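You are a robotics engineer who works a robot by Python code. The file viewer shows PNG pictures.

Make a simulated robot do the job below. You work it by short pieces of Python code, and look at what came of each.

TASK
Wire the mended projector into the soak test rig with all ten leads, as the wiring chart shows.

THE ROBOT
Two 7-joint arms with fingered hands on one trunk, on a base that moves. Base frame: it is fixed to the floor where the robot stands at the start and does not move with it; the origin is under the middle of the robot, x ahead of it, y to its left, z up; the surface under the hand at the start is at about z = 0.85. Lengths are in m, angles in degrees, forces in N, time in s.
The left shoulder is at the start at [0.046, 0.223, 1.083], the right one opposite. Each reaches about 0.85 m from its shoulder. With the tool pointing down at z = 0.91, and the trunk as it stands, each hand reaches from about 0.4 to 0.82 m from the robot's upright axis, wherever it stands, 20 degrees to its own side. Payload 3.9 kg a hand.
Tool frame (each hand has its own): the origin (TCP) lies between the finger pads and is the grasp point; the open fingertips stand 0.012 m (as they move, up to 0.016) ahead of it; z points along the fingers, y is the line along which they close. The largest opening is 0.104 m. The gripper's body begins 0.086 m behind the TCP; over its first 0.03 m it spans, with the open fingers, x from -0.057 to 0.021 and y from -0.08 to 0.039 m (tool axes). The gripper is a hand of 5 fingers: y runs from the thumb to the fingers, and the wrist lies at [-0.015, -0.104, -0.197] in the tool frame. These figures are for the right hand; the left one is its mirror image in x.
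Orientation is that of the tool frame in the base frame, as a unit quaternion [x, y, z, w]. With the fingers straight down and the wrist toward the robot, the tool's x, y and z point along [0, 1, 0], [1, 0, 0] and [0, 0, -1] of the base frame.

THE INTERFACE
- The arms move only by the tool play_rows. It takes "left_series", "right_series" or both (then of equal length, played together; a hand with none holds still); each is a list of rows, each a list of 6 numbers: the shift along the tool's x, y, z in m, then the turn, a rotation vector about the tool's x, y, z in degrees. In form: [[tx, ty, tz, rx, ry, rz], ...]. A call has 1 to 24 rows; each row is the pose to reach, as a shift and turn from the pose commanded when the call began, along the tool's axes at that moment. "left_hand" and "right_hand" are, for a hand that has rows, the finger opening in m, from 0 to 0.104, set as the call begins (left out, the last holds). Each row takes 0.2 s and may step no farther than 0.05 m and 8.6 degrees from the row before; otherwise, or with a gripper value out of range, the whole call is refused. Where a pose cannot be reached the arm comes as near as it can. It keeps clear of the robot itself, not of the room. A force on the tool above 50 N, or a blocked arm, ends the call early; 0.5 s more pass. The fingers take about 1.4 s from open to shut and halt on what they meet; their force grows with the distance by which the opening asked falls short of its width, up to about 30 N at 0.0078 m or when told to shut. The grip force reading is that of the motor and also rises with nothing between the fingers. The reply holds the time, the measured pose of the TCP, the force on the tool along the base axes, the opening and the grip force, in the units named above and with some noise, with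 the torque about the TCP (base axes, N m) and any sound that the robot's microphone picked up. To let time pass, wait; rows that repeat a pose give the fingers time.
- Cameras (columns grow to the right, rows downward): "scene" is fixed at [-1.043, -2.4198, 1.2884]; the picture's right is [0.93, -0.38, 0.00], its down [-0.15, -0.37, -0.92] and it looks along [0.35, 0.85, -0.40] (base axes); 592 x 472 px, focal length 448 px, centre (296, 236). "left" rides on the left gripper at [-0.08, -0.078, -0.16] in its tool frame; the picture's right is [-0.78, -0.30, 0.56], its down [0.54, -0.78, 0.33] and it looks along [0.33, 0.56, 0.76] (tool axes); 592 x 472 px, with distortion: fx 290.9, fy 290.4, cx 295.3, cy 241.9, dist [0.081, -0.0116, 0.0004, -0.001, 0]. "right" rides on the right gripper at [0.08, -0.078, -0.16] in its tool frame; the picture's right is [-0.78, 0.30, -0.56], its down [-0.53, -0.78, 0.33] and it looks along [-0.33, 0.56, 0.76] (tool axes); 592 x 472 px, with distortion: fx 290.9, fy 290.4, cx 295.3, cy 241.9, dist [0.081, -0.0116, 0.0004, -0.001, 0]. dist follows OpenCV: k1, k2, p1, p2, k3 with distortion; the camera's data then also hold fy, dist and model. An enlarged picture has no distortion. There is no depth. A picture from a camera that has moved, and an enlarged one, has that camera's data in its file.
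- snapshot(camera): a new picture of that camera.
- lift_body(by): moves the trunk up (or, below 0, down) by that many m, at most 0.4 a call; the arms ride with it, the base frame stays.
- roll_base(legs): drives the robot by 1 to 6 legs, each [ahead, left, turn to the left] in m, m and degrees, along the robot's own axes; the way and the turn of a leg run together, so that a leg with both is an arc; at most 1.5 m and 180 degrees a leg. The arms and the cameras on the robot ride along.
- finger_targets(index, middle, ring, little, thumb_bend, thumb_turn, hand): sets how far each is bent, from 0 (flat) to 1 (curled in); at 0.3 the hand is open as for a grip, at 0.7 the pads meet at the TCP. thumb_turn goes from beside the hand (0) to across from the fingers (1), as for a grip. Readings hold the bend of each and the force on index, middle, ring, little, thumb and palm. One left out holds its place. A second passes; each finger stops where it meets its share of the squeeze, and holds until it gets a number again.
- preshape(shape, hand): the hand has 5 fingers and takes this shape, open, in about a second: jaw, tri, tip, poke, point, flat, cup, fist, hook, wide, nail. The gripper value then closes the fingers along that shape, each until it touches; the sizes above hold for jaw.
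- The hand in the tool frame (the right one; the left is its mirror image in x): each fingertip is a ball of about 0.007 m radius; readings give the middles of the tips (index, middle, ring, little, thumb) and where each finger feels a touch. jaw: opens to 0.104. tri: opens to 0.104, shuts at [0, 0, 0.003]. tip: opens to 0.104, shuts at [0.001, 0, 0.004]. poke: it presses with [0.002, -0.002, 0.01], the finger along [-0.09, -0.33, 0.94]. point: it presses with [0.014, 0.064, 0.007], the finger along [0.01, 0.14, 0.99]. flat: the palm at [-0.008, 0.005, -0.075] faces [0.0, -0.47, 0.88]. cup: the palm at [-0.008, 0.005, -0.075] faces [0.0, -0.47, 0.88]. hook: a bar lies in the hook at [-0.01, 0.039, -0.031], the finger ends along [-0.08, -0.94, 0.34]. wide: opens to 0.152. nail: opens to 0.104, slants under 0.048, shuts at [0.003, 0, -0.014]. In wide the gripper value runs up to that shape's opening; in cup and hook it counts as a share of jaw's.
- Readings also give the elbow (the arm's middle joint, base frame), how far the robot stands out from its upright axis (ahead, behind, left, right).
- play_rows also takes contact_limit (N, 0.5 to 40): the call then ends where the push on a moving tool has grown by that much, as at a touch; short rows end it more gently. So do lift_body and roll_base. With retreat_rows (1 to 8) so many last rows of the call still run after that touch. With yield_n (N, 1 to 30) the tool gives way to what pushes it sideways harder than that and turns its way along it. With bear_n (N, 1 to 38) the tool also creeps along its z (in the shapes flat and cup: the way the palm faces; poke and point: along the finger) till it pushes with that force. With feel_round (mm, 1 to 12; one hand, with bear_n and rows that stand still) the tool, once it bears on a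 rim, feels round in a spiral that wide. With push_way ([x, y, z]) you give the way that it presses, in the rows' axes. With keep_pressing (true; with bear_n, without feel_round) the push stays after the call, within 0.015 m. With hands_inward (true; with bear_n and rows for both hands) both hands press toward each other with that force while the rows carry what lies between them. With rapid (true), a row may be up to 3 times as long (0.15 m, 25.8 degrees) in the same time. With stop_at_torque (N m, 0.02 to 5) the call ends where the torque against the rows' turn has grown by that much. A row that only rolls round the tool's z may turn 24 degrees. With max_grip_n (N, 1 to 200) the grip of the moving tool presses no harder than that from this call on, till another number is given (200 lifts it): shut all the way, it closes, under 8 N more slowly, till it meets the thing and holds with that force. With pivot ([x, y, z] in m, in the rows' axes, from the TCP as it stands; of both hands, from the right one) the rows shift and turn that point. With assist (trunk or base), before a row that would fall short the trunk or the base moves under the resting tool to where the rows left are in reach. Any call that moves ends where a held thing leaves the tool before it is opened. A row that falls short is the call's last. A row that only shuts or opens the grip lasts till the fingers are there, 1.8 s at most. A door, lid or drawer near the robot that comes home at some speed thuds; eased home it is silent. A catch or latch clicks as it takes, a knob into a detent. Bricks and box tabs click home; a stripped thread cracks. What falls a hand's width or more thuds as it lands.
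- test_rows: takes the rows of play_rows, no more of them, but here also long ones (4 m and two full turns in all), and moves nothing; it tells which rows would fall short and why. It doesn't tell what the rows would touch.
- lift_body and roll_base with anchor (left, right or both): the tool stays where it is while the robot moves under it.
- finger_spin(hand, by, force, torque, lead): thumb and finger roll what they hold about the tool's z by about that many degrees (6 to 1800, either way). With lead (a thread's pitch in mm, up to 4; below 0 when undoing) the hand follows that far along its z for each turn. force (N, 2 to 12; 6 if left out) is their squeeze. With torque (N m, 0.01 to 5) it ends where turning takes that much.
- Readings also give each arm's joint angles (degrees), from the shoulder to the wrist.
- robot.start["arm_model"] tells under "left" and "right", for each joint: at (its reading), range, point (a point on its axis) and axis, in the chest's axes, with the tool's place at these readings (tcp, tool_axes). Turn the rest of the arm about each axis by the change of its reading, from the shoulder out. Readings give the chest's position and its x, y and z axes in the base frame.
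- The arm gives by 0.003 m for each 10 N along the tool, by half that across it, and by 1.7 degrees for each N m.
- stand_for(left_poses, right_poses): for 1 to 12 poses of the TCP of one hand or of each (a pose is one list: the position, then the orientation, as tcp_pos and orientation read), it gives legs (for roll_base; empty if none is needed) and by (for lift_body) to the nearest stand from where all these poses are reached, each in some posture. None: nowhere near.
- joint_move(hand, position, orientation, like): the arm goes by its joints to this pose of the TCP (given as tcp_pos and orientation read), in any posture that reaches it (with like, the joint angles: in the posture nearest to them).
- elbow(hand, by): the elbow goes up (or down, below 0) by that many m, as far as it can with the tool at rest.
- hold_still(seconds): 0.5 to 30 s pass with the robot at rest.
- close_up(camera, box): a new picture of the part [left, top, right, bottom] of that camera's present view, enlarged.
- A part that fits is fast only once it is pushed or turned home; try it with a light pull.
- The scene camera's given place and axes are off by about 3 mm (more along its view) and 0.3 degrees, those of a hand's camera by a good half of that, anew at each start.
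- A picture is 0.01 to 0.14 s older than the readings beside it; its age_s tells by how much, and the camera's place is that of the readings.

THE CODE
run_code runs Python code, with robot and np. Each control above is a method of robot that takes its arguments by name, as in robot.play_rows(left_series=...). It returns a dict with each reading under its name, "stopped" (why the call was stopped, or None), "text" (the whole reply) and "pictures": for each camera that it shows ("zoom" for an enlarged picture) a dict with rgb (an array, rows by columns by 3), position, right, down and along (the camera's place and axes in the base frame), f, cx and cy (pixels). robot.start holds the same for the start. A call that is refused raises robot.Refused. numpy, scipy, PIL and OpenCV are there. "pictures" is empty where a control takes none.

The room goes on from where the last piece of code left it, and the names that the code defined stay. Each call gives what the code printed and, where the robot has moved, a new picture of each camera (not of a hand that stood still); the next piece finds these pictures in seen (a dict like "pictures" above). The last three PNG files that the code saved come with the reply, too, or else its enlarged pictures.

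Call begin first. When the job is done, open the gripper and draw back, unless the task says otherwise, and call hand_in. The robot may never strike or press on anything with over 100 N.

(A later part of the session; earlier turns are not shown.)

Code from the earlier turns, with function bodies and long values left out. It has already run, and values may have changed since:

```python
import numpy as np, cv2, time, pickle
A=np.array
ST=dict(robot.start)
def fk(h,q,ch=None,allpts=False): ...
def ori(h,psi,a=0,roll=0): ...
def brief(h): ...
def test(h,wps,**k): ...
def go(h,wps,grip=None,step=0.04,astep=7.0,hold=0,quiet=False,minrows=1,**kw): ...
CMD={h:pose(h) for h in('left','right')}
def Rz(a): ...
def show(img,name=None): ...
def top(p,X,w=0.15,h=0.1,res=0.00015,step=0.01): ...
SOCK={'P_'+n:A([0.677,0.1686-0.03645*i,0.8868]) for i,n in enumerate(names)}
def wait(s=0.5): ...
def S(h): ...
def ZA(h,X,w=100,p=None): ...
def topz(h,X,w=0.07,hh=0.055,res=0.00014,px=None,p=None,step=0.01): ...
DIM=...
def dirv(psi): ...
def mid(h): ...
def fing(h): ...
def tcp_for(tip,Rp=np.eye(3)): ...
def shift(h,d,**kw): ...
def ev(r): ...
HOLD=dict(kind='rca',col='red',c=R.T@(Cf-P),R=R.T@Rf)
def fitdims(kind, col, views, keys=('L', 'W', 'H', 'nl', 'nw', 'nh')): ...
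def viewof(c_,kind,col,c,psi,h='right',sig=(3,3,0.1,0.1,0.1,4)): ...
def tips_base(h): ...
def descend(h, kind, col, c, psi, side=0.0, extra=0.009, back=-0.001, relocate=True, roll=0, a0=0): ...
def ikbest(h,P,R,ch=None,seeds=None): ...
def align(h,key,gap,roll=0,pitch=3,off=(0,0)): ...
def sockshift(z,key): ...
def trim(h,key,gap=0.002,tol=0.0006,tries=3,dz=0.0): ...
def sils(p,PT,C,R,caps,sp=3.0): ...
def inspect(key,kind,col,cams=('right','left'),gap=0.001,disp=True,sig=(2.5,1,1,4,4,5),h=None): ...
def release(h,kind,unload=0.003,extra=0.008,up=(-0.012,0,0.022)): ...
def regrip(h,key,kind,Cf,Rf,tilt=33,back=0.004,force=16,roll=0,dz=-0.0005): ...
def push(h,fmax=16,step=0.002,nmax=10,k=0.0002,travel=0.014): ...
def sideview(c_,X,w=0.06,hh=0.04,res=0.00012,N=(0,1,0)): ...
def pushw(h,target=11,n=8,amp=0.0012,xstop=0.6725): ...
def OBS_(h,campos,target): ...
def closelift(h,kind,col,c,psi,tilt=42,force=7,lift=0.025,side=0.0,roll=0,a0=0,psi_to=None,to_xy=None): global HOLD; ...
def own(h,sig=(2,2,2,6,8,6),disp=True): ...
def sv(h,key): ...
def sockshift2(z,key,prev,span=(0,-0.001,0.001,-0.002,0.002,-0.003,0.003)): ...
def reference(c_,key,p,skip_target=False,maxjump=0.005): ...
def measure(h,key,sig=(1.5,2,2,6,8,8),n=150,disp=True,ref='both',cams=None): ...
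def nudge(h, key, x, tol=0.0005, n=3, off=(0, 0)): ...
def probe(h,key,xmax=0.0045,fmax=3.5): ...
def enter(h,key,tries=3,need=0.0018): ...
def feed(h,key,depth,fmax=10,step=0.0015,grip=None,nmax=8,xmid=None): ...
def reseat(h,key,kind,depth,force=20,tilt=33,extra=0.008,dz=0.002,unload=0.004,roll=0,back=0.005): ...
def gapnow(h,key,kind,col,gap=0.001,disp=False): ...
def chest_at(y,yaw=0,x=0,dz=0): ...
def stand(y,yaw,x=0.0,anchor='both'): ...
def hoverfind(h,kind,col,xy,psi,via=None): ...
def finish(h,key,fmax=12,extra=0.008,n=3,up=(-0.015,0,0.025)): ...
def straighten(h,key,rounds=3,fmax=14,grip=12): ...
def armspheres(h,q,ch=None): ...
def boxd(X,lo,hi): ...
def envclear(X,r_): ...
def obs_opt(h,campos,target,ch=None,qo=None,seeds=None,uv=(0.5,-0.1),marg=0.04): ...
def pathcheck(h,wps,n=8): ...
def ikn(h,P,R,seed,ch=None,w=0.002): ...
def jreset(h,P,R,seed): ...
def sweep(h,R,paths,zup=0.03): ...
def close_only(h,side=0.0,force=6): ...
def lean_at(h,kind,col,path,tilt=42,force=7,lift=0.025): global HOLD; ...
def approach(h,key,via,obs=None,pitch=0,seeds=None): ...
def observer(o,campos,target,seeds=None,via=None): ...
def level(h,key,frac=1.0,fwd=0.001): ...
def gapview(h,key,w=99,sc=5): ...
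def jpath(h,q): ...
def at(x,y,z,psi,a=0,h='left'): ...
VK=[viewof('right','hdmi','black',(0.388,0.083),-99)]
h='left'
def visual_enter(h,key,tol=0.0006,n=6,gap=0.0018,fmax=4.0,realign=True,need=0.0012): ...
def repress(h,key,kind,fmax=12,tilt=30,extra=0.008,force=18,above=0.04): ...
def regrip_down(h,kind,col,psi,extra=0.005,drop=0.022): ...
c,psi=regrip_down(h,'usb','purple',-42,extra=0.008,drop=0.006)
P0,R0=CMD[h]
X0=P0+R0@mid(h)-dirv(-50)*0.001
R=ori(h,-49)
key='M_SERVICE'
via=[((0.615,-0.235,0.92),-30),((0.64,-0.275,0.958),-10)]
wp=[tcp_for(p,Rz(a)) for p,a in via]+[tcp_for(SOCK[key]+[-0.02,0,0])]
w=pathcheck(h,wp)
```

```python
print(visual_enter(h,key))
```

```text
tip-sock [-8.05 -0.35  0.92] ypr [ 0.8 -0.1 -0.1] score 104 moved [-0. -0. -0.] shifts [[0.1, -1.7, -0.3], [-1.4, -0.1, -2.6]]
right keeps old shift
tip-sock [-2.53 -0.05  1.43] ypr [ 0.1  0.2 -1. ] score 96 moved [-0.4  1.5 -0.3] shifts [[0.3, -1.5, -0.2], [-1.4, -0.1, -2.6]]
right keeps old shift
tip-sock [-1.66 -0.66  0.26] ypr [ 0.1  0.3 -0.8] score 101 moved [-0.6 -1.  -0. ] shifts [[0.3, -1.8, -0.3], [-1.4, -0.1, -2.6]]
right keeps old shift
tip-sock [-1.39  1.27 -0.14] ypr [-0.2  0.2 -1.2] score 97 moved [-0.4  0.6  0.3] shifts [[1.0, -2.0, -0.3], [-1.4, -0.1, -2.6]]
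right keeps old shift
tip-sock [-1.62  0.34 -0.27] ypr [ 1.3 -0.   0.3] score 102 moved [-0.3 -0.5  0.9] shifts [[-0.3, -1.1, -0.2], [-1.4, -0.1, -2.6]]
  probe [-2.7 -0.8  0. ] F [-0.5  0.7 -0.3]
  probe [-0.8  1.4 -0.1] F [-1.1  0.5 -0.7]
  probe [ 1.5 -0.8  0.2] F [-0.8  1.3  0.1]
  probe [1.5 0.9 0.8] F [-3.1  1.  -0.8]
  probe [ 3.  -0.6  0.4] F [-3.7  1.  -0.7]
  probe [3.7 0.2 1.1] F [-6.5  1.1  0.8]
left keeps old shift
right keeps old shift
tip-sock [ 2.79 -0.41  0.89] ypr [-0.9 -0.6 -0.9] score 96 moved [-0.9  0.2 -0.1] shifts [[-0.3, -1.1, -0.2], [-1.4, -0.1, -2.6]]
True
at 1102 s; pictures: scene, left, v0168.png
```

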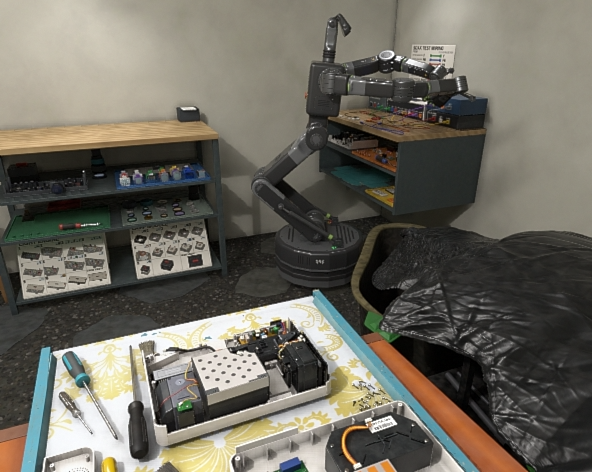

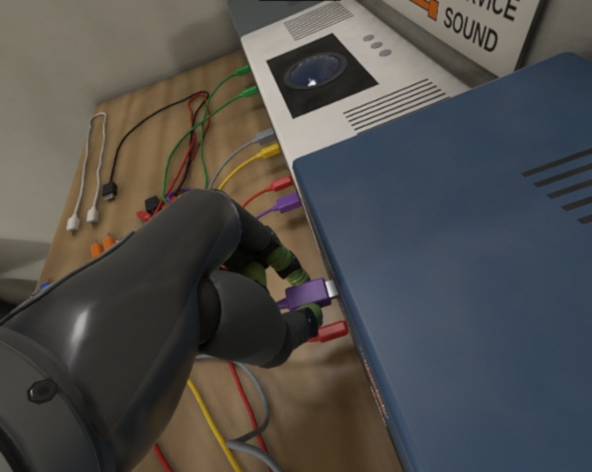

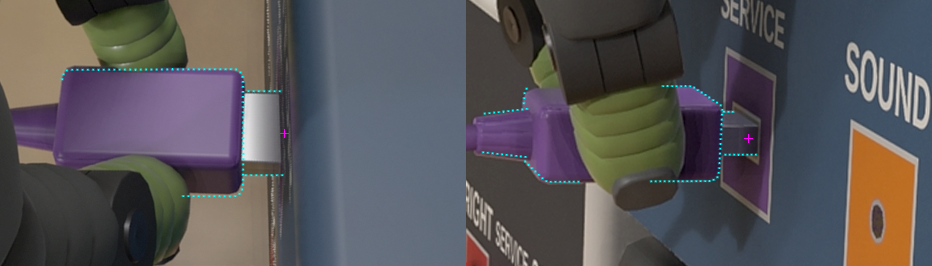

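```python
feed(h,key,0.012,grip=15,fmax=11.5); measure(h,key,sig=(2,1,1,3,3,3),disp=False)
ok=straighten(h,key,rounds=2,fmax=14,grip=16); print(ok); show(HOLD['img'])
```

```text
feed [ 5.7 -0.3  0.8] F [-7.8  0.8 -0.8] ff 15.3 [] 
  feed [ 5.2 -1.4  1.3] F [-9.6  2.3  0.3] ff 15.6 [] 
  feed [ 5.3 -0.7  0.8] F [-10.5  -0.3   0.6] ff 15.3 [] 
  feed [ 8.5 -0.5 -0.4] F [-7.9  0.8  0. ] ff 15.1 [] 
  feed [9.4 0.3 0.2] F [-9.3 -0.5  1. ] ff 14.9 [] 
  feed [ 8.9 -1.  -0.2] F [-11.3   0.7   0.7] ff 15.1 [] 
  feed [ 9.2 -0.9 -0.2] F [-13.9  -1.1   0.9] ff 14.6 [] 
left keeps old shift
right keeps old shift
tip-sock [ 8.48 -0.93  0.64] ypr [ 0.6 -1.8 -3.6] score 52 moved [-0.7 -0.6  1.1] shifts [[-0.3, -1.1, -0.2], [-1.4, -0.1, -2.6]]
True
at 1108 s; pictures: scene, left, v0169.png
```

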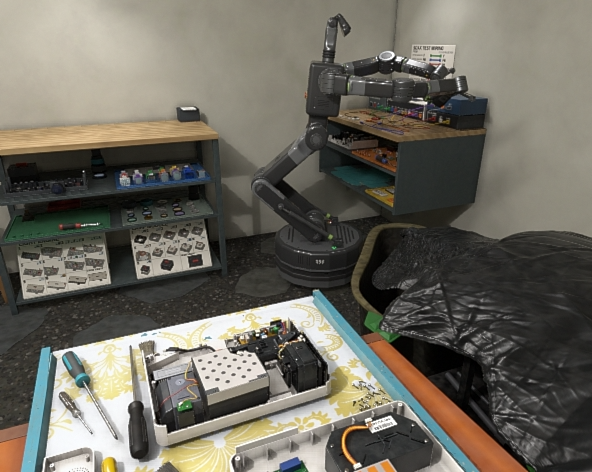

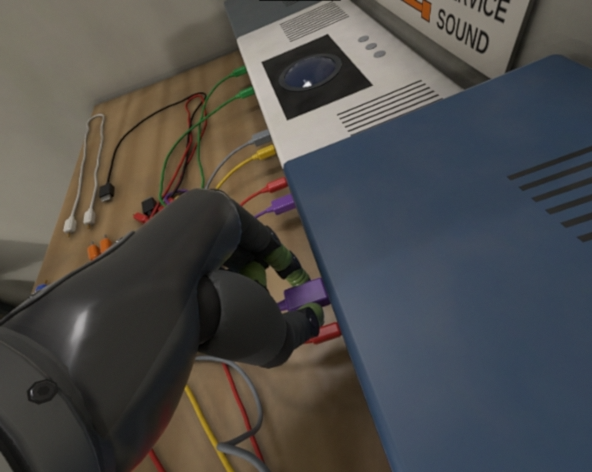

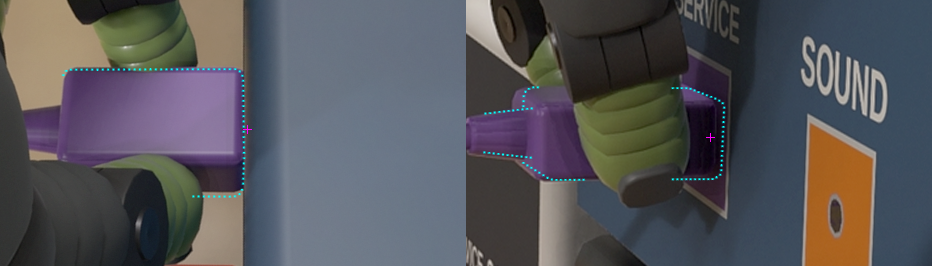

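```python
finish(h,key,fmax=12,up=(-0.008,0,0.022))
print(S('left')['position'])
show(np.hstack([gapview('left',k,sc=3) for k in ('M_SERVICE','D_RIGHT','M_NET')]))
```

```text
F before opening [-4.7, -2.2, 1.5]
left keeps old shift
right keeps old shift
M_SERVICE front-sock mm [-1.14 -0.72  0.18] [ 0.4  1.1 -2.7] 144 shifts [[-0.3, -1.1, -0.2], [-1.4, -0.1, -2.6]]
[ 0.6739 -0.3761  1.1553]
M_SERVICE cam [ 0.6739 -0.3761  1.1553] px/mm in crop 24.6
D_RIGHT cam [ 0.6739 -0.3761  1.1553] px/mm in crop 18.5
M_NET cam [ 0.6739 -0.3761  1.1553] px/mm in crop 27.3
at 1112 s; pictures: scene, left, v0170.png, v0171.png
```

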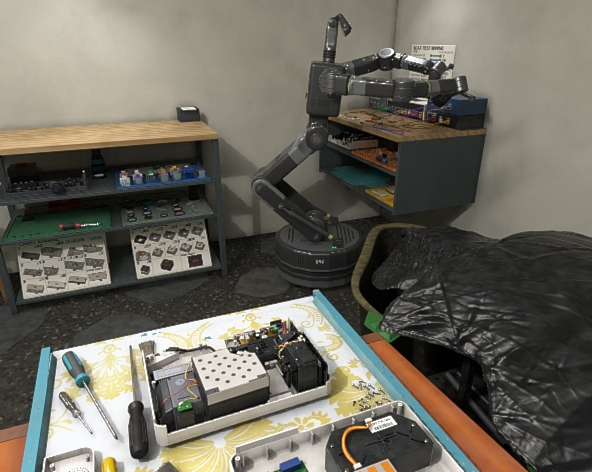

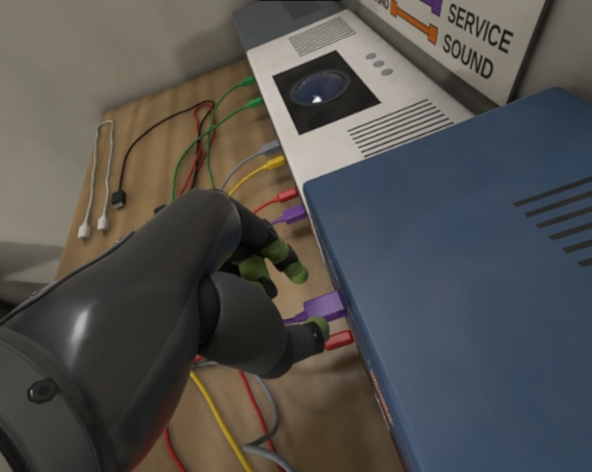

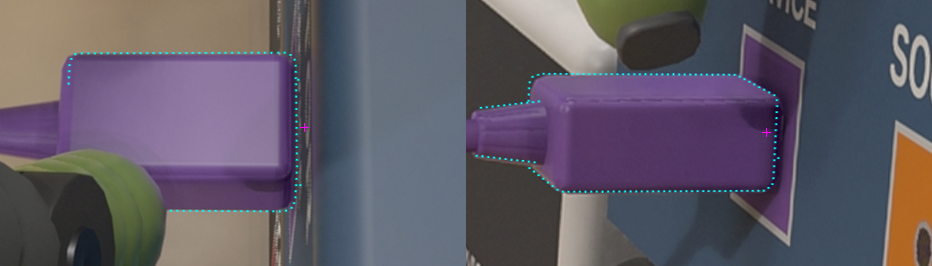

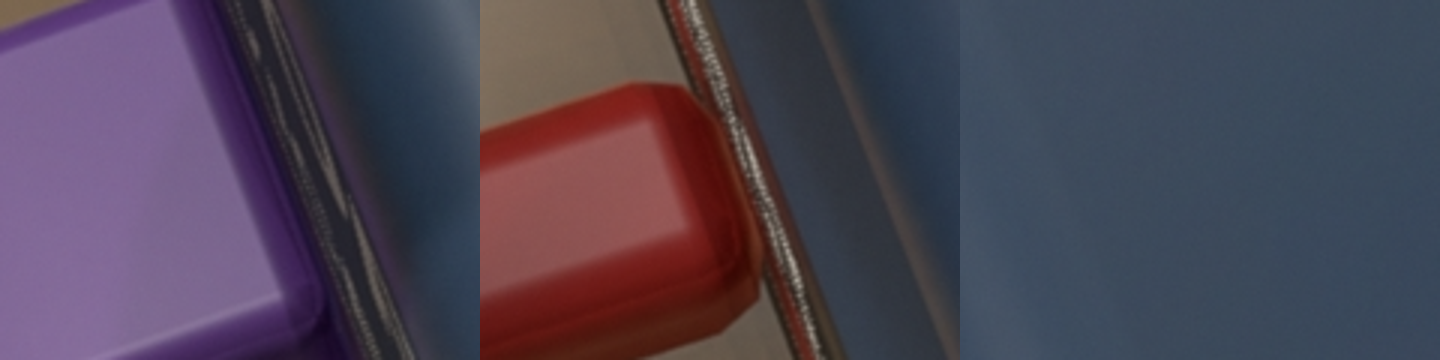

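```python
wp=[at(0.60,-0.26,0.99,-5,20),at(0.55,-0.12,0.96,-25,8),at(0.50,0.10,0.94,-60,0)]
w=pathcheck(h,wp); t=test(h,wp).split('\n')[0]; assert 'every' in t
go(h,wp,hold=1); wait(); pl=S('left')
show(top(pl,A([0.48,0.03,0.853]),0.36,0.30,0.00035,0.05))
```

```text
path: env -0.027 other 0.063 ikerr 0.0 end q [ 138.  107. -119.  131. -127.   98. -108.]
left P=[0.5015 0.099  0.9434] F=[-0.3, -0.1, -0.3] gap=0.0257 gf=0.1 q=[134.7, 106.8, -116.0, 132.0, -126.8, 97.4, -106.4]
at 1117 s; pictures: scene, left, v0172.png
```

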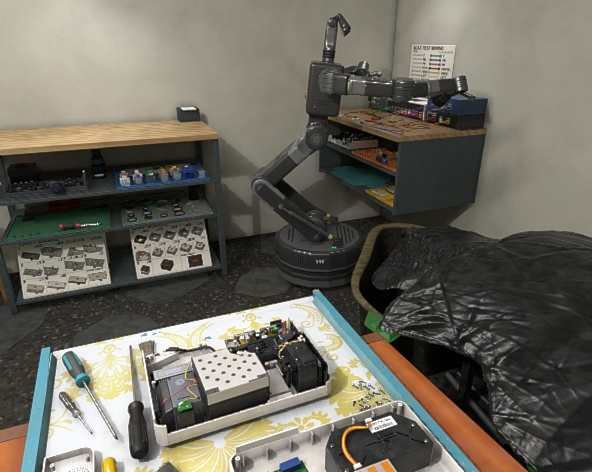

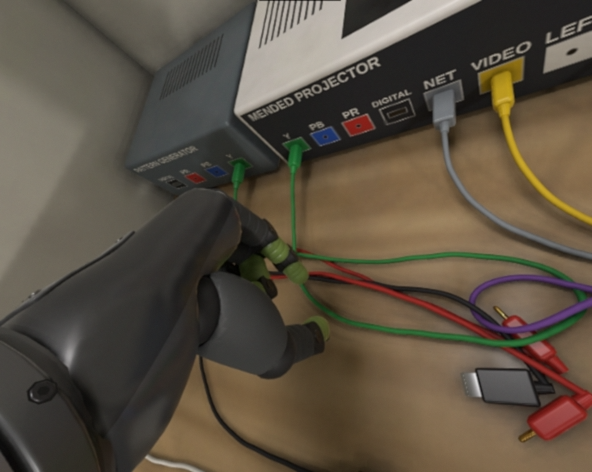

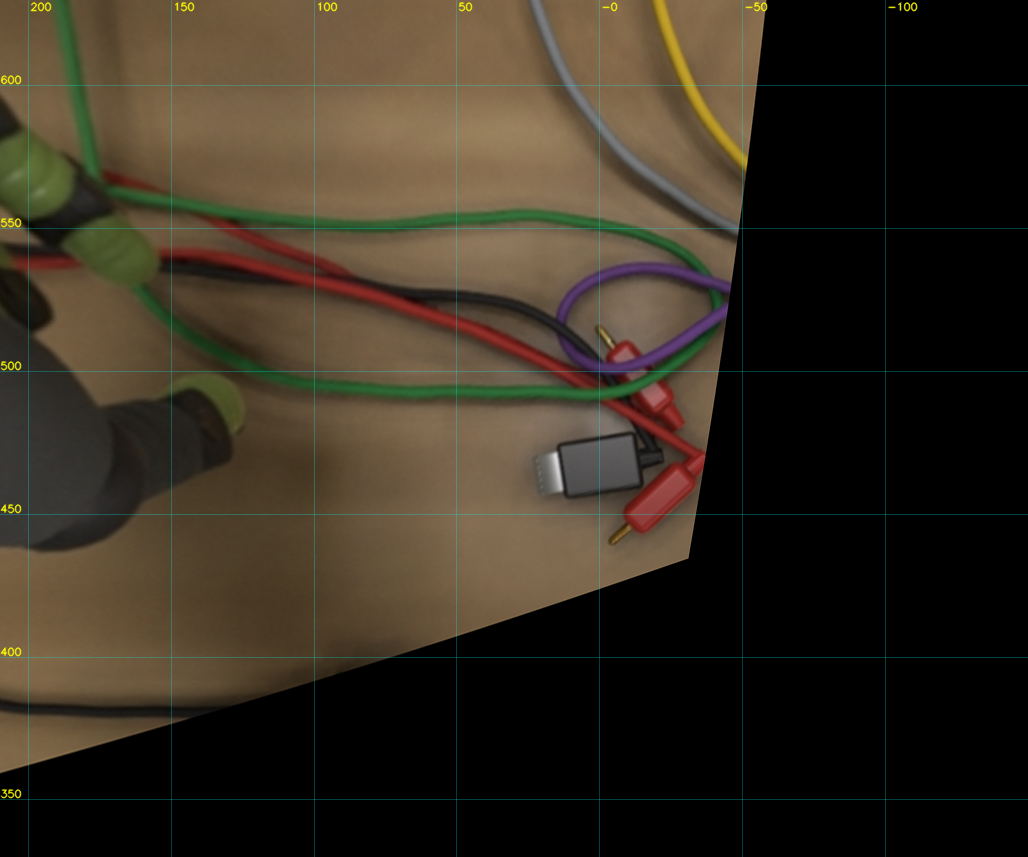

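```python
a=topz('left',A([0.49,-0.005,0.856]),0.13,0.11,0.00014,p=pl); show(a)
P,R,q=obs_opt('right',[0.50,-0.20,1.13],[0.50,0.02,0.85],seeds=[[97,-15,-90,69,-70,63,-85]]); 
wp=[(A([0.45,-0.40,1.0]),CMD['right'][1]),(P,R)]
w=pathcheck('right',wp); t=test('right',wp).split('\n')[0]
assert 'every' in t and w[0]>0 and w[1]>0.02
go('right',wp,hold=1); wait(); pr=S('right')
show(top(pr,A([0.49,0.05,0.853]),0.7,0.40,0.0006,0.05))
show(topz('right',A([0.49,-0.02,0.856]),0.16,0.12,0.00016,p=pr))
```

```text
q [106.  -9. -91.  77. -54.  71. -46.] cam [ 0.5002 -0.2     1.13  ] img [ 0.61 -0.25] clear 0.094 other 0.111 tcp [ 0.3821 -0.1117  1.0022]
path: env 0.073 other 0.111 ikerr 0.0 end q [107.  -9. -92.  77. -54.  71. -47.]
right P=[ 0.3814 -0.1104  1.0017] F=[-0.3, 0.1, 0.6] gap=0.0219 gf=0.0 q=[106.4, -9.2, -90.7, 77.4, -54.3, 71.4, -46.3]
at 1120 s; pictures: scene, right, v0173.png, v0174.png, v0175.png
```

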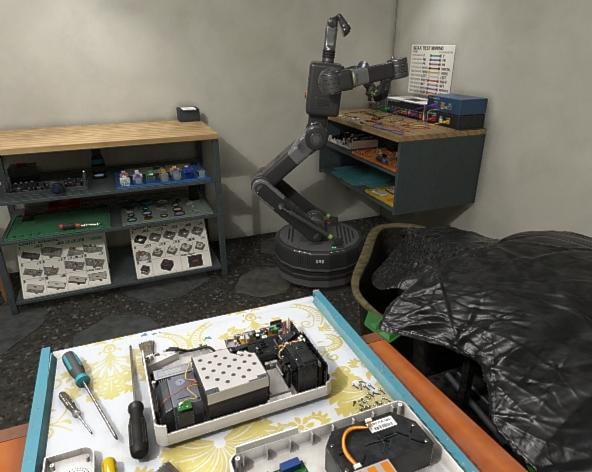

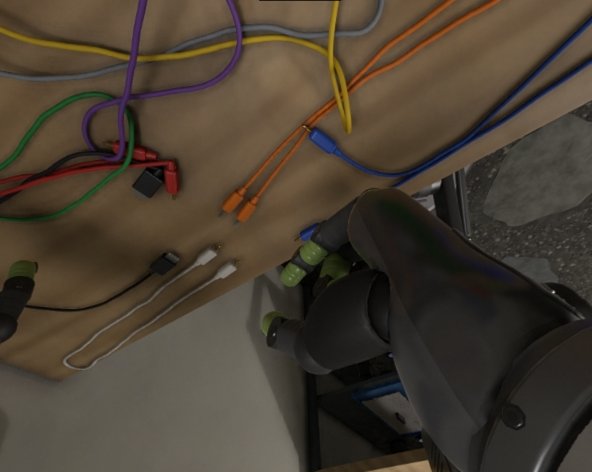

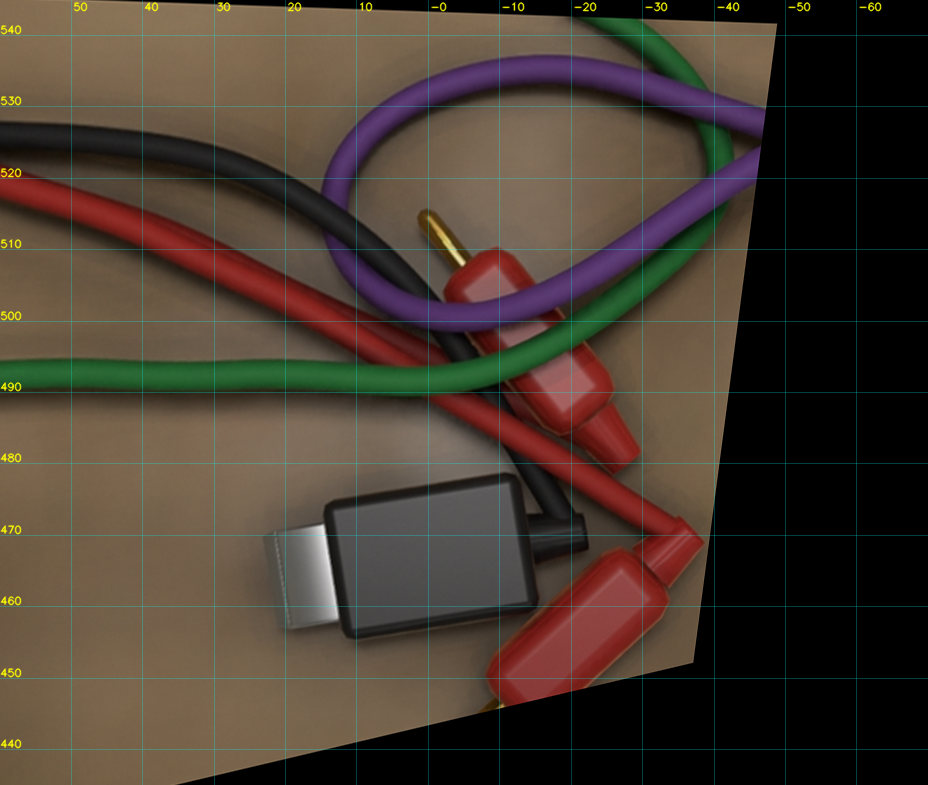

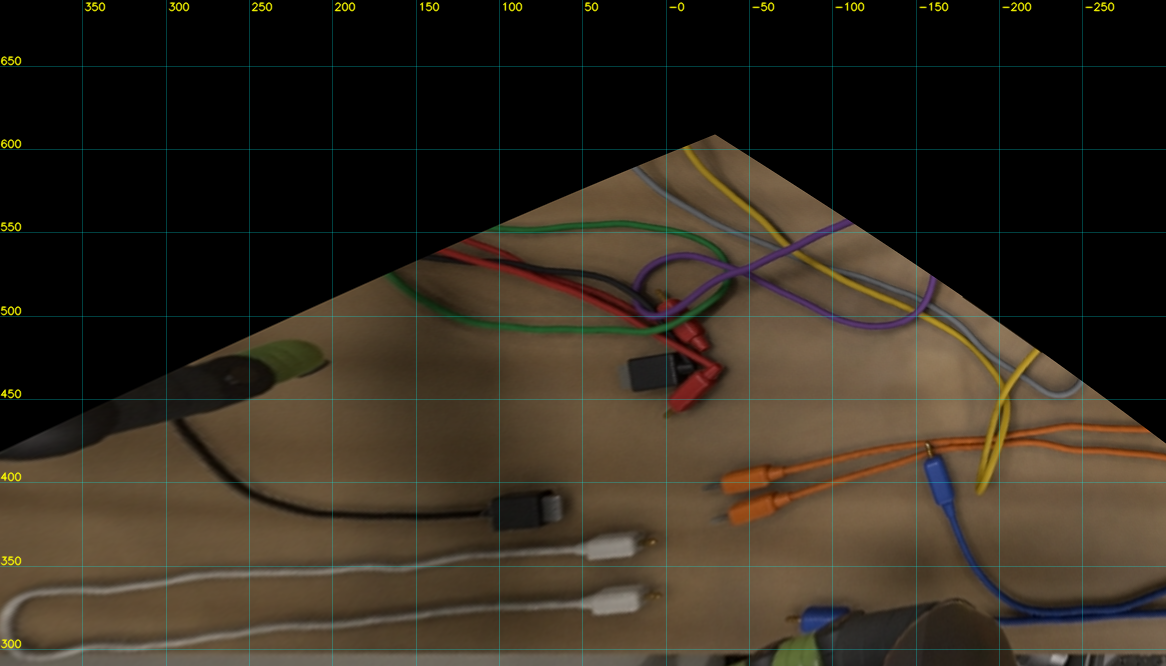

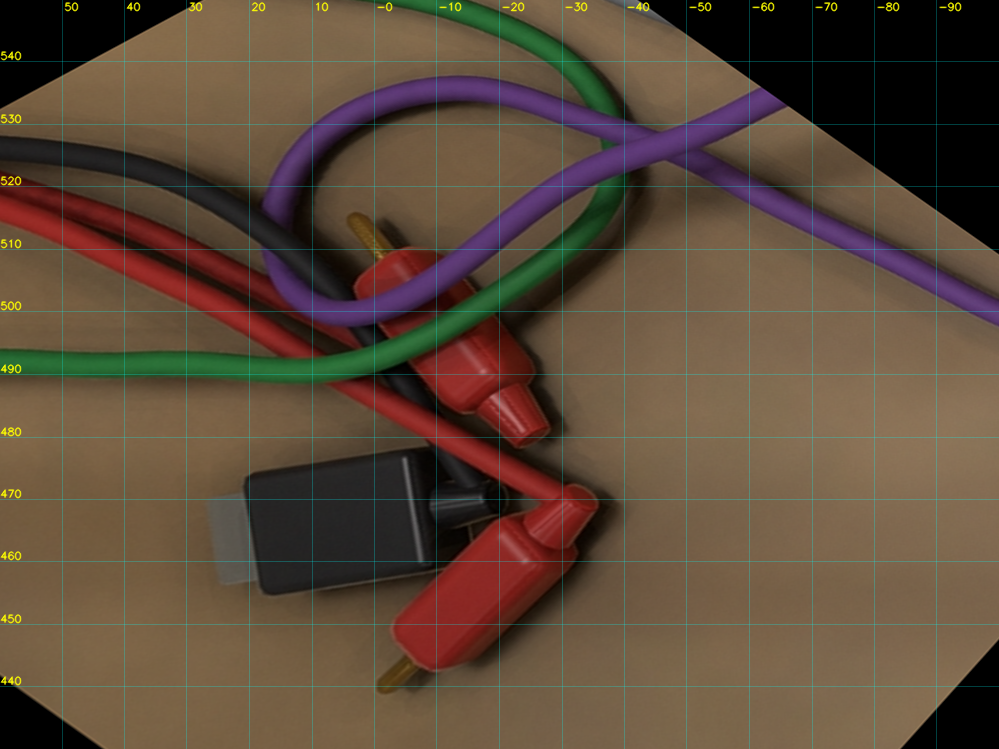

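```python
for nm,(P,R) in [('GD',at(0.655,0.399,0.884,0,30)),('GPR',at(0.655,0.353,0.884,0,30)),('patch',at(0.61,0.36,0.858,0,0)),('patch42',at(0.61,0.36,0.858,0,42)),('blackb',at(0.387,0.083,0.858,-100,0))]:
    q,e=ikn(h,P,R,[115,85,-110,80,-120,80,-60]); print(nm,q.round(0),round(e,1),fk(h,q,None,True)[2][3].round(3),envclear(*armspheres(h,q)).min().round(3))
wp=[at(0.54,0.14,0.95,0,25)]
w=pathcheck(h,wp); t=test(h,wp).split('\n')[0]; assert 'every' in t and w[1]>0.01
go(h,wp,hold=1); wait(); pl=S('left')
show(top(pl,A([0.50,0.28,0.853]),0.40,0.36,0.0004,0.05))
```

```text
GD [ 111.   96. -115.   71. -133.   59.  -64.] 0.0 [0.244 0.27  1.099] -0.031
GPR [ 111.   96. -114.   80. -136.   65.  -58.] 0.0 [0.243 0.27  1.099] -0.031
patch [ 109.   85. -116.   64. -121.   82.  -82.] 0.0 [0.297 0.243 1.114] -0.039
patch42 [ 113.  110. -121.   93. -152.   56.  -41.] 0.0 [0.173 0.287 1.073] -0.041
blackb [  81.  115.  -90.  142. -121.   65. -130.] 32.7 [0.141 0.291 1.142] -0.043
path: env 0.046 other 0.111 ikerr 0.0 end q [ 136.   97. -126.  125. -133.  112.  -39.]
left P=[0.5401 0.1405 0.9533] F=[-0.4, -0.1, -1.0] gap=0.0257 gf=0.0 q=[130.1, 96.4, -119.6, 125.5, -132.6, 111.3, -38.4]
at 1124 s; pictures: scene, left, v0176.png
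```

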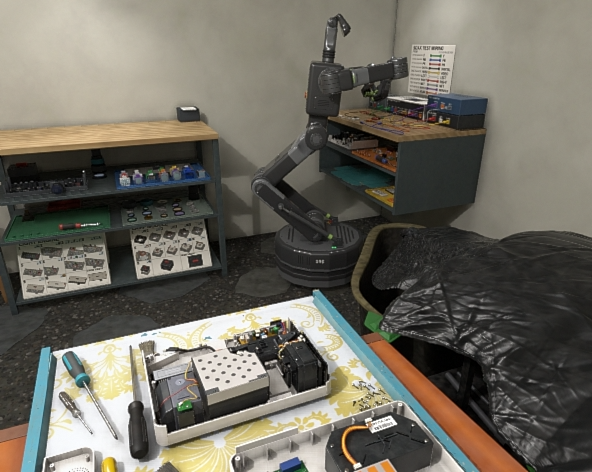

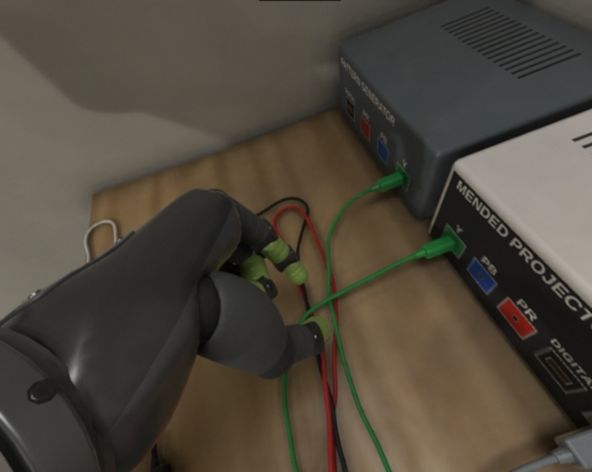

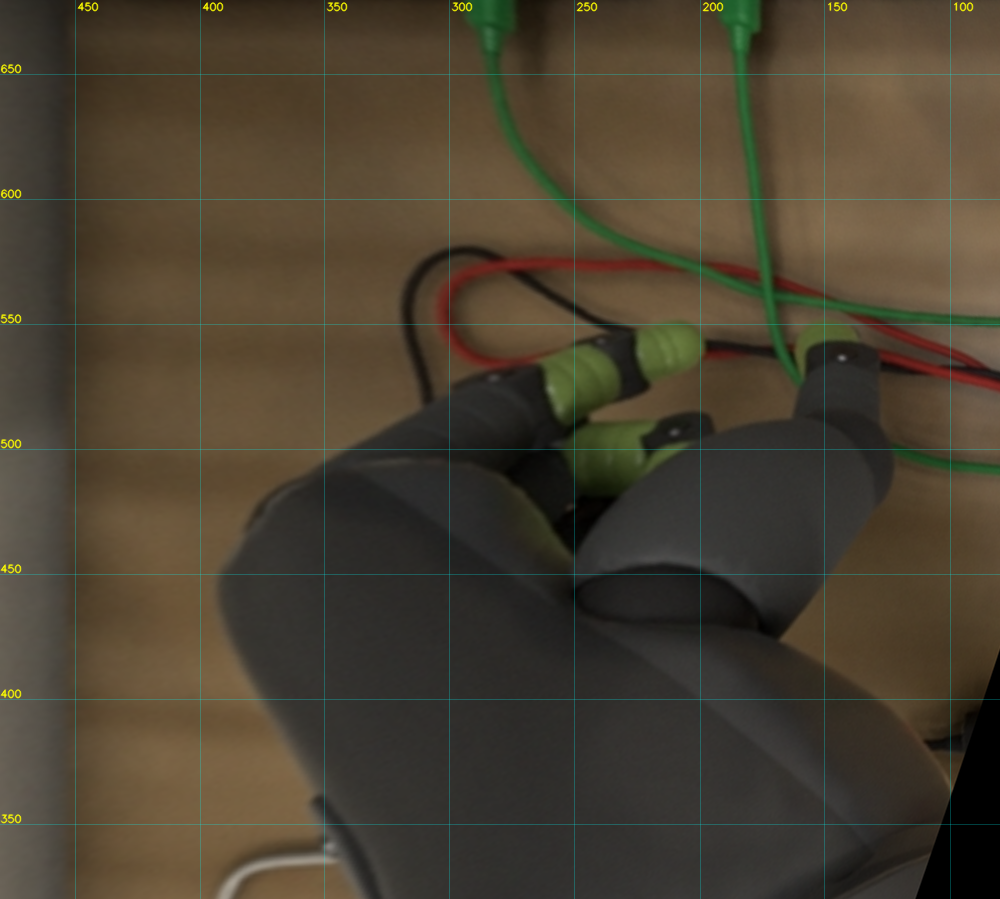

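```python
print(ST['robot x, y, heading'], {k:v for k,v in ST.items() if 'stand' in k or 'out' in k})
PS_={'GD':at(0.655,0.399,0.884,0,30),'PD':at(0.655,0.06,0.884,0,30),'patchP':at(0.61,0.09,0.858,0,0),'patchP42':at(0.61,0.09,0.858,0,42),'blackb':at(0.387,0.083,0.858,-100,0),'white':at(0.33,0.027,0.858,-87,0),'blacka':at(0.467,0.0,0.858,98,0),'redb':at(0.455,-0.02,0.858,132,0)}
for (x,y,yaw) in [(0,-0.23,-24),(0,-0.23,-10),(0,-0.23,5),(-0.08,-0.23,-24),(-0.08,-0.23,-10)]:
    ch=chest_at(y,yaw,x); print(x,y,yaw)
    for nm,(P,R) in PS_.items():
        best=min([ikn(h,P,R,sd,ch) for sd in ([115,85,-110,80,-120,80,-60],[110,45,-110,85,-55,105,50])],key=lambda t:t[1]); q,e=best
        print('   ',nm,q.round(0),round(e,1),fk(h,q,ch,True)[2][3].round(2))
```

```text
[0.0016, -0.2302, -23.8] {'stands out': [0.444, 0.402, 0.621, 0.283], "right joints allow a turn about the tool's z of": [50.0, -230.0], "left joints allow a turn about the tool's z of": [110.0, -20.0], 'right hand out of reach, approached as far as the arm can': 'row 4 (row 4: joint 3, 6 at its end (1 is at the shoulder); short by 0.014 m and 3.0 degrees)', 'left hand out of reach, approached as far as the arm can': 'row 1 (row 1: joint 1, 6 at its end (1 is at the shoulder); short by 0.029 m and 3.0 degrees)'}
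0 -0.23 -24
    GD [ 111.   96. -115.   71. -133.   59.  -65.] 0.0 [0.24 0.27 1.1 ]
    PD [ 105.   70. -114.  103. -132.   95.  -20.] 0.0 [0.36 0.19 1.13]
    patchP [ 107.   68. -116.   90. -112.  102.  -45.] 0.0 [0.37 0.18 1.13]
    patchP42 [ 100.   81. -119.  118. -149.   94.   -4.] 0.0 [0.32 0.23 1.11]
    blackb [  81.  115.  -90.  142. -121.   65. -130.] 32.9 [0.14 0.29 1.14]
    white [  82.  115.  -90.  142. -103.   66. -126.] 56.3 [0.14 0.29 1.14]
    blacka [ 107.   73. -115.   96.  -58.   99.   53.] 0.0 [0.35 0.2  1.13]
    redb [ 108.   81. -114.  102.  -53.   83.   80.] 0.0 [0.32 0.23 1.12]
0 -0.23 -10
    GD [ 102.   71. -114.   61. -125.   55.  -61.] 0.0 [0.25 0.27 1.12]
    PD [ 101.   47. -110.   90. -129.   92.  -23.] 0.0 [0.34 0.17 1.13]
    patchP [ 102.   44. -111.   75. -109.   99.  -50.] 0.0 [0.35 0.16 1.13]
    patchP42 [  95.   58. -112.  107. -147.   92.   -7.] 0.0 [0.31 0.22 1.11]
    blackb [ 103.  105. -110.  140. -126.   55. -135.] 0.0 [0.06 0.32 1.1 ]
    white [ 140.   99. -142.  142. -115.   74. -121.] 38.4 [0.11 0.31 1.07]
    blacka [ 103.   49. -112.   82.  -55.  100.   48.] 0.0 [0.34 0.18 1.14]
    redb [ 104.   57. -113.   90.  -48.   82.   75.] 0.0 [0.31 0.22 1.14]
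0 -0.23 5
    GD [  95.   42. -107.   39. -119.   52.  -71.] 0.0 [0.25 0.23 1.1 ]
    PD [  98.   24. -107.   72. -128.   86.  -30.] 0.0 [0.31 0.14 1.12]
    patchP [  97.   18. -107.   52. -110.   96.  -60.] 0.0 [0.32 0.11 1.12]
    patchP42 [  93.   36. -108.   92. -145.   87.  -12.] 0.0 [0.27 0.2  1.1 ]
    blackb [ 111.   77. -119.  130. -125.   50. -129.] 0.0 [0.08 0.32 1.13]
    white [ 118.   66. -128.  142. -131.   65.  -96.] 12.1 [0.13 0.3  1.16]
    blacka [  99.   23. -109.   62.  -55.  105.   40.] 0.0 [0.31 0.14 1.13]
    redb [ 100.   32. -108.   72.  -46.   88.   70.] 0.0 [0.29 0.18 1.13]
-0.08 -0.23 -24
    GD [ 100.   77. -114.   43. -117.   49.  -72.] 0.0 [0.26 0.21 1.11]
    PD [ 103.   61. -113.   82. -129.   87.  -28.] 0.0 [0.32 0.14 1.13]
    patchP [ 102.   56. -113.   65. -110.   96.  -57.] 0.0 [0.33 0.12 1.13]
    patchP42 [  99.   72. -115.  100. -146.   85.  -10.] 0.0 [0.28 0.2  1.11]
    blackb [  78.  115.  -90.  132. -122.   46. -134.] 3.3 [0.06 0.29 1.15]
    white [ 115.  115. -116.  142. -123.   72. -122.] 21.2 [0.07 0.29 1.06]
    blacka [ 104.   61. -114.   72.  -57.  104.   41.] 0.0 [0.32 0.15 1.13]
    redb [ 105.   69. -114.   80.  -48.   88.   70.] 0.0 [0.29 0.18 1.13]
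-0.08 -0.23 -10
    GD [  89.   44. -101.   11. -109.   46.  -88.] 0.4 [0.27 0.16 1.08]
    PD [  99.   36. -109.   65. -127.   82.  -33.] 0.0 [0.29 0.12 1.12]
    patchP [  96.   29. -108.   41. -111.   94.  -67.] 0.0 [0.31 0.07 1.11]
    patchP42 [  95.   49. -110.   87. -143.   82.  -14.] 0.0 [0.26 0.18 1.1 ]
    blackb [ 109.   92. -115.  125. -122.   52. -136.] 0.0 [0.06 0.31 1.11]
    white [ 109.   86. -118.  142. -138.   70. -101.] 0.2 [0.09 0.3  1.11]
    blacka [  99.   35. -111.   53.  -56.  108.   35.] 0.0 [0.3  0.11 1.12]
    redb [ 100.   45. -110.   64.  -45.   91.   66.] 0.0 [0.27 0.16 1.13]
at 1124 s; pictures: none, as the robot has not moved
```

```python
go('right',[(A([0.44,-0.20,1.0]),CMD['right'][1])],quiet=True)
stand(-0.23,-5); print(brief('left')); print(brief('right')); print(ST['robot x, y, heading'])
```

```text
base None [-0.0001, -0.2274, -4.7] [0.547, 0.401, 0.58, 0.393]
elbows [0.2416, 0.2612, 1.1719] [0.3106, -0.5821, 1.1707]
left P=[0.5397 0.1422 0.9534] F=[-0.5, -0.4, 0.0] gap=0.0257 gf=0.1 q=[118.0, 61.8, -116.0, 111.1, -122.2, 98.2, -29.8]
right P=[ 0.4422 -0.1929  0.9999] F=[0.6, 0.0, -0.8] gap=0.0219 gf=0.0 q=[105.5, 22.3, -93.5, 87.9, -55.3, 73.1, -48.2]
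[-0.0001, -0.2274, -4.7]
at 1129 s; pictures: scene, right
```

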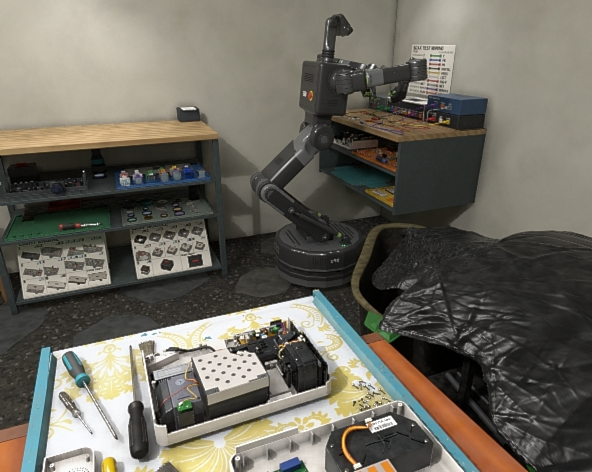

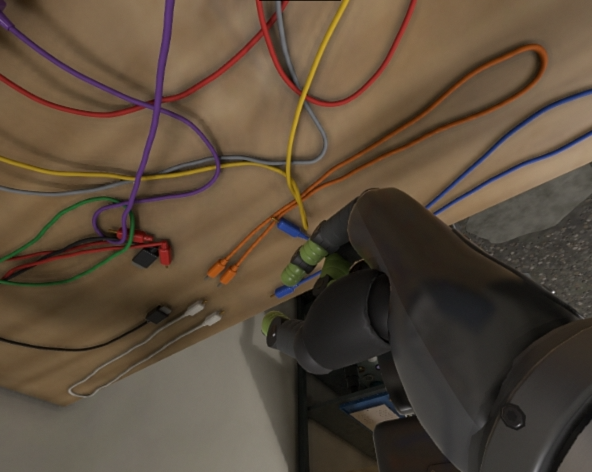

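```python
wp=[(A([0.42,-0.42,1.0]),CMD['right'][1])]; w=pathcheck('right',wp); assert w[0]>0 and 'every' in test('right',wp).split('\n')[0]
go('right',wp,quiet=True)
h='left'
via=[at(0.52,0.08,0.94,30,5),at(0.48,0.02,0.925,80,0)]
w=pathcheck(h,via+[at(0.467,0.0,0.90,98)])
c,psi=hoverfind(h,'hdmi','black',(0.467,0.0),98,via=via)
VK.append(viewof('left','hdmi','black',c,psi,h='left'))
fitdims('hdmi','black',VK)
```

```text
path: env 0.091 other 0.202 ikerr 0.0 end q [105.  53. -94.  94. -54.  87. -69.]
path: env 0.003 other 0.331 ikerr 0.0 end q [ 109.   39. -117.   76.  -49.  102.   45.]
left P=[ 0.4653 -0.0026  0.8934] F=[0.0, -0.2, 0.4] gap=0.0285 gf=0.0 q=[104.7, 41.0, -110.2, 77.8, -53.1, 103.4, 47.6]
plug at [0.4673 0.0025 0.8567] [99.5  1.5 -1.2] 37.5
[0.4673 0.0025 0.8569] [99.9  0.1 -0. ] 29.159799464398116
hdmi {'L': np.float64(26.76), 'W': np.float64(19.41), 'H': np.float64(12.48), 'nl': np.float64(9.09), 'nw': np.float64(14.07), 'nh': np.float64(4.13)} [ 0.49  0.01 -0.29  0.45 -0.17 -0.45] 162.20782656637752
at 1136 s; pictures: scene, right, left, v0177.png, v0178.png
```

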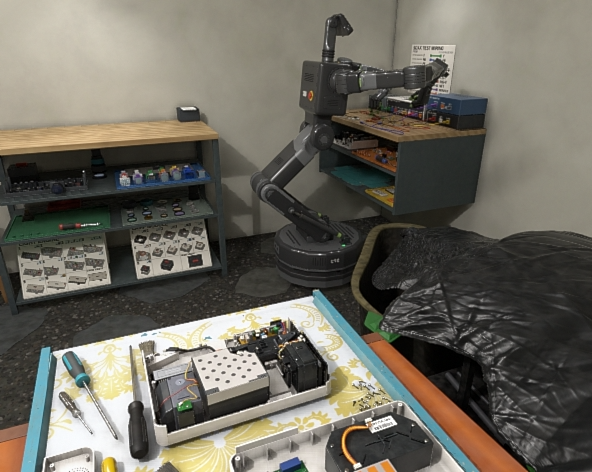

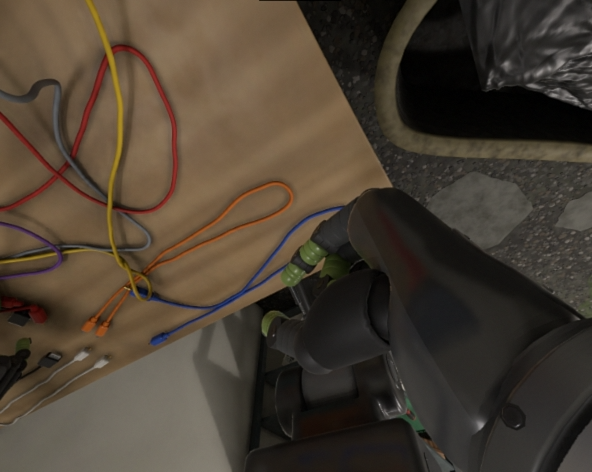

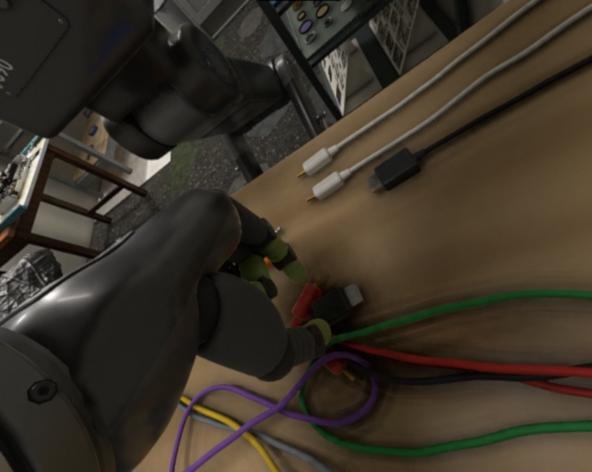

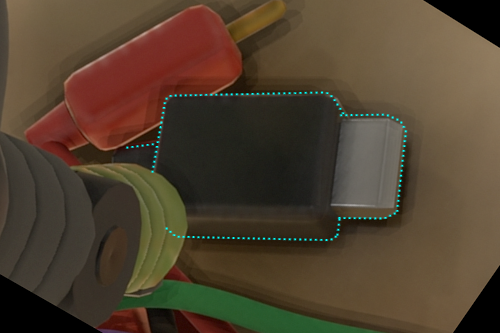

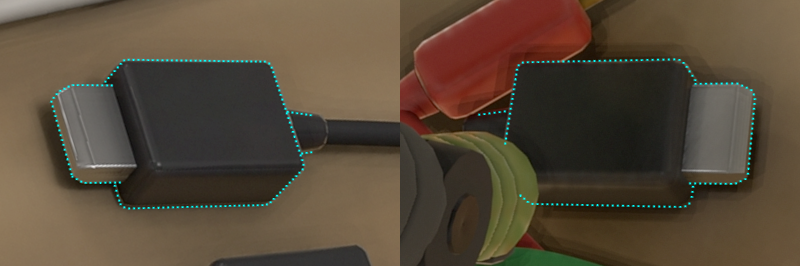

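```python
DIM['hdmi'].update(L=0.027,W=0.0194,H=0.012,nl=0.0091,nw=0.014,nh=0.0045)
c,psi,ok=descend(h,'hdmi','black',c,psi,side=0.0,extra=0.004,back=-0.006); print(ok); fing(h)
wait(); a=ZA(h,c,120)['rgb']
zi,zt=[t[2] for t in tips_base(h)]
if max(zi,zt)<0.862:
    close_only(h,force=8); wait()
show(np.hstack([a,ZA(h,c+[0,0,0.02],130)['rgb']]))
```

```text
plug at [0.4666 0.0009 0.8569] [100.    0.2  -0.2] 46.2
down: index z 0.8594 thumb z 0.8608 None xy err [-0.3288 -0.9037]
True
tips tool [-0.0001  0.0184  0.0038] [-0.0009 -0.0178  0.0024] base [0.4469 0.0045 0.8594] [0.4824 0.0114 0.8608]
touch None ff [0.0, 0.1, 0.0, 0.0, 0.0, 0.1] gap 0.0237 F [-0.4, 0.0, 2.1]
tips tool [-0.0006  0.0142  0.0036] [ 0.0002 -0.0176  0.0038] base [0.4509 0.0055 0.858 ] [0.4824 0.0101 0.8578]
touch [[-0.0008, 0.0089, 0.0039], None, None, None, [0.0002, -0.0112, 0.0026]] ff [3.8, 0.0, 0.0, 0.1, 3.8, 0.0] gap 0.018 F [0.4, 0.2, 0.0]
tips tool [-0.0011  0.0136  0.0047] [ 0.0002 -0.0176  0.0038] base [0.4526 0.0057 0.8829] [0.4836 0.0097 0.8838]
touch [[-0.0006, 0.0094, 0.0037], None, None, None, [0.0005, -0.0108, 0.0024]] ff [7.7, 0.0, 0.0, 0.0, 7.8, 0.0] gap 0.0173 F [0.1, 0.7, -0.5]
at 1145 s; pictures: scene, left, v0179.png
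```

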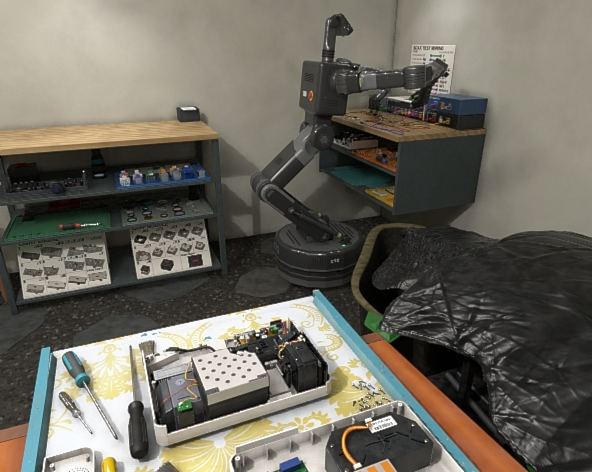

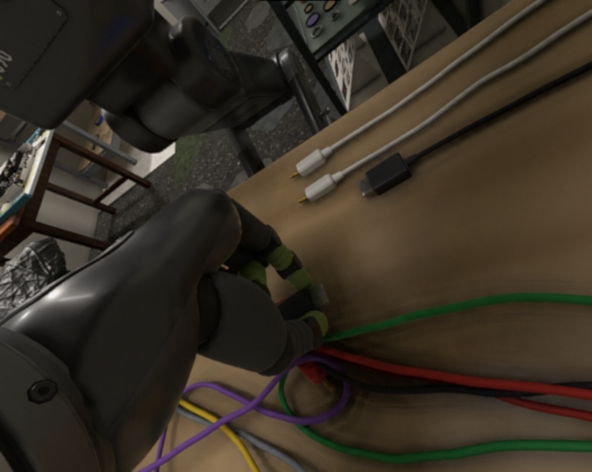

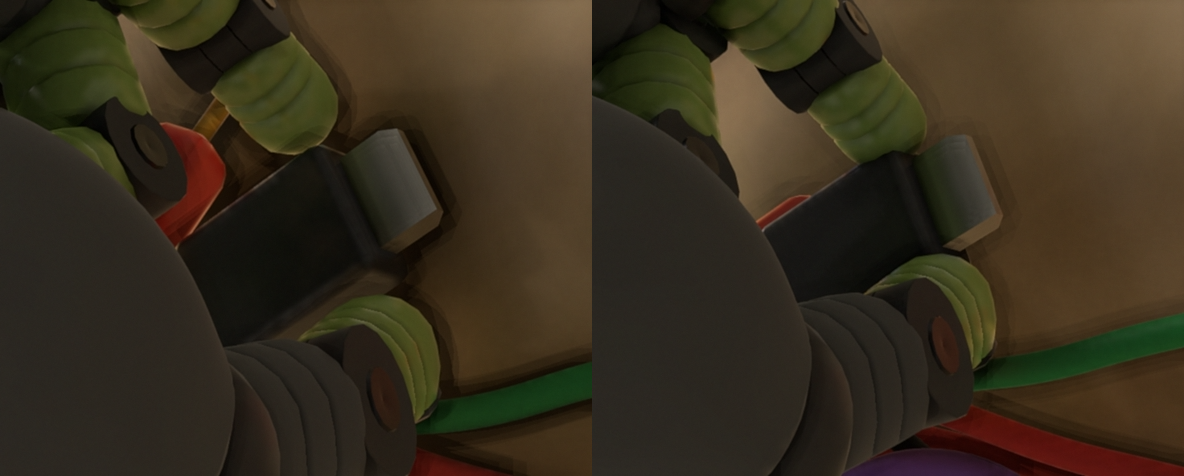

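```python
def carry(h,pts,fmax=2.5,force=8,step=0.012):
    for p in pts:
        wp=[at(*p,h=h)]; t=test(h,wp).split('\n')[0]; assert 'every' in t,t
        go(h,wp,step=step,astep=4,quiet=True,hold=2,grip=0.0,max_grip_n=force); print(p,ST[h+'_force'],ST[h+'_finger forces'][0],ST[h+'_finger_gap'],ST[h+'_joint angles'])
        if np.linalg.norm(ST[h+'_force'])>fmax: print('PULL'); return False
    return True
P,R,q=obs_opt('right',[0.52,-0.28,1.10],[0.49,0.0,0.85],seeds=[[97,-15,-90,69,-70,63,-85]])
w=pathcheck('right',[(P,R)]); assert w[0]>0 and w[1]>0.02 and 'every' in test('right',[(P,R)]).split('\n')[0]
go('right',[(P,R)],quiet=True)
carry(h,[(0.435,0.015,0.882,100),(0.405,0.04,0.885,100)]); wait()
pr=S('right'); show(topz('right',A([0.47,0.0,0.856]),0.2,0.17,0.0002,p=pr))
```

```text
q [ 97.  29. -91.  98. -63.  65. -65.] cam [ 0.5201 -0.28    1.1   ] img [ 0.61 -0.19] clear 0.046 other 0.125 tcp [ 0.4053 -0.2021  0.9628]
path: env 0.046 other 0.125 ikerr 0.0 end q [ 98.  29. -92.  98. -62.  64. -65.]
(0.435, 0.015, 0.882, 100) [-0.1, 0.4, -0.2] 7.7 0.0173 [104.5, 47.7, -109.8, 86.9, -53.8, 100.7, 52.2]
(0.405, 0.04, 0.885, 100) [0.5, 0.6, 0.2] 7.7 0.0173 [105.8, 54.5, -110.0, 94.4, -55.1, 100.8, 53.4]
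at 1151 s; pictures: scene, right, left, v0180.png
```

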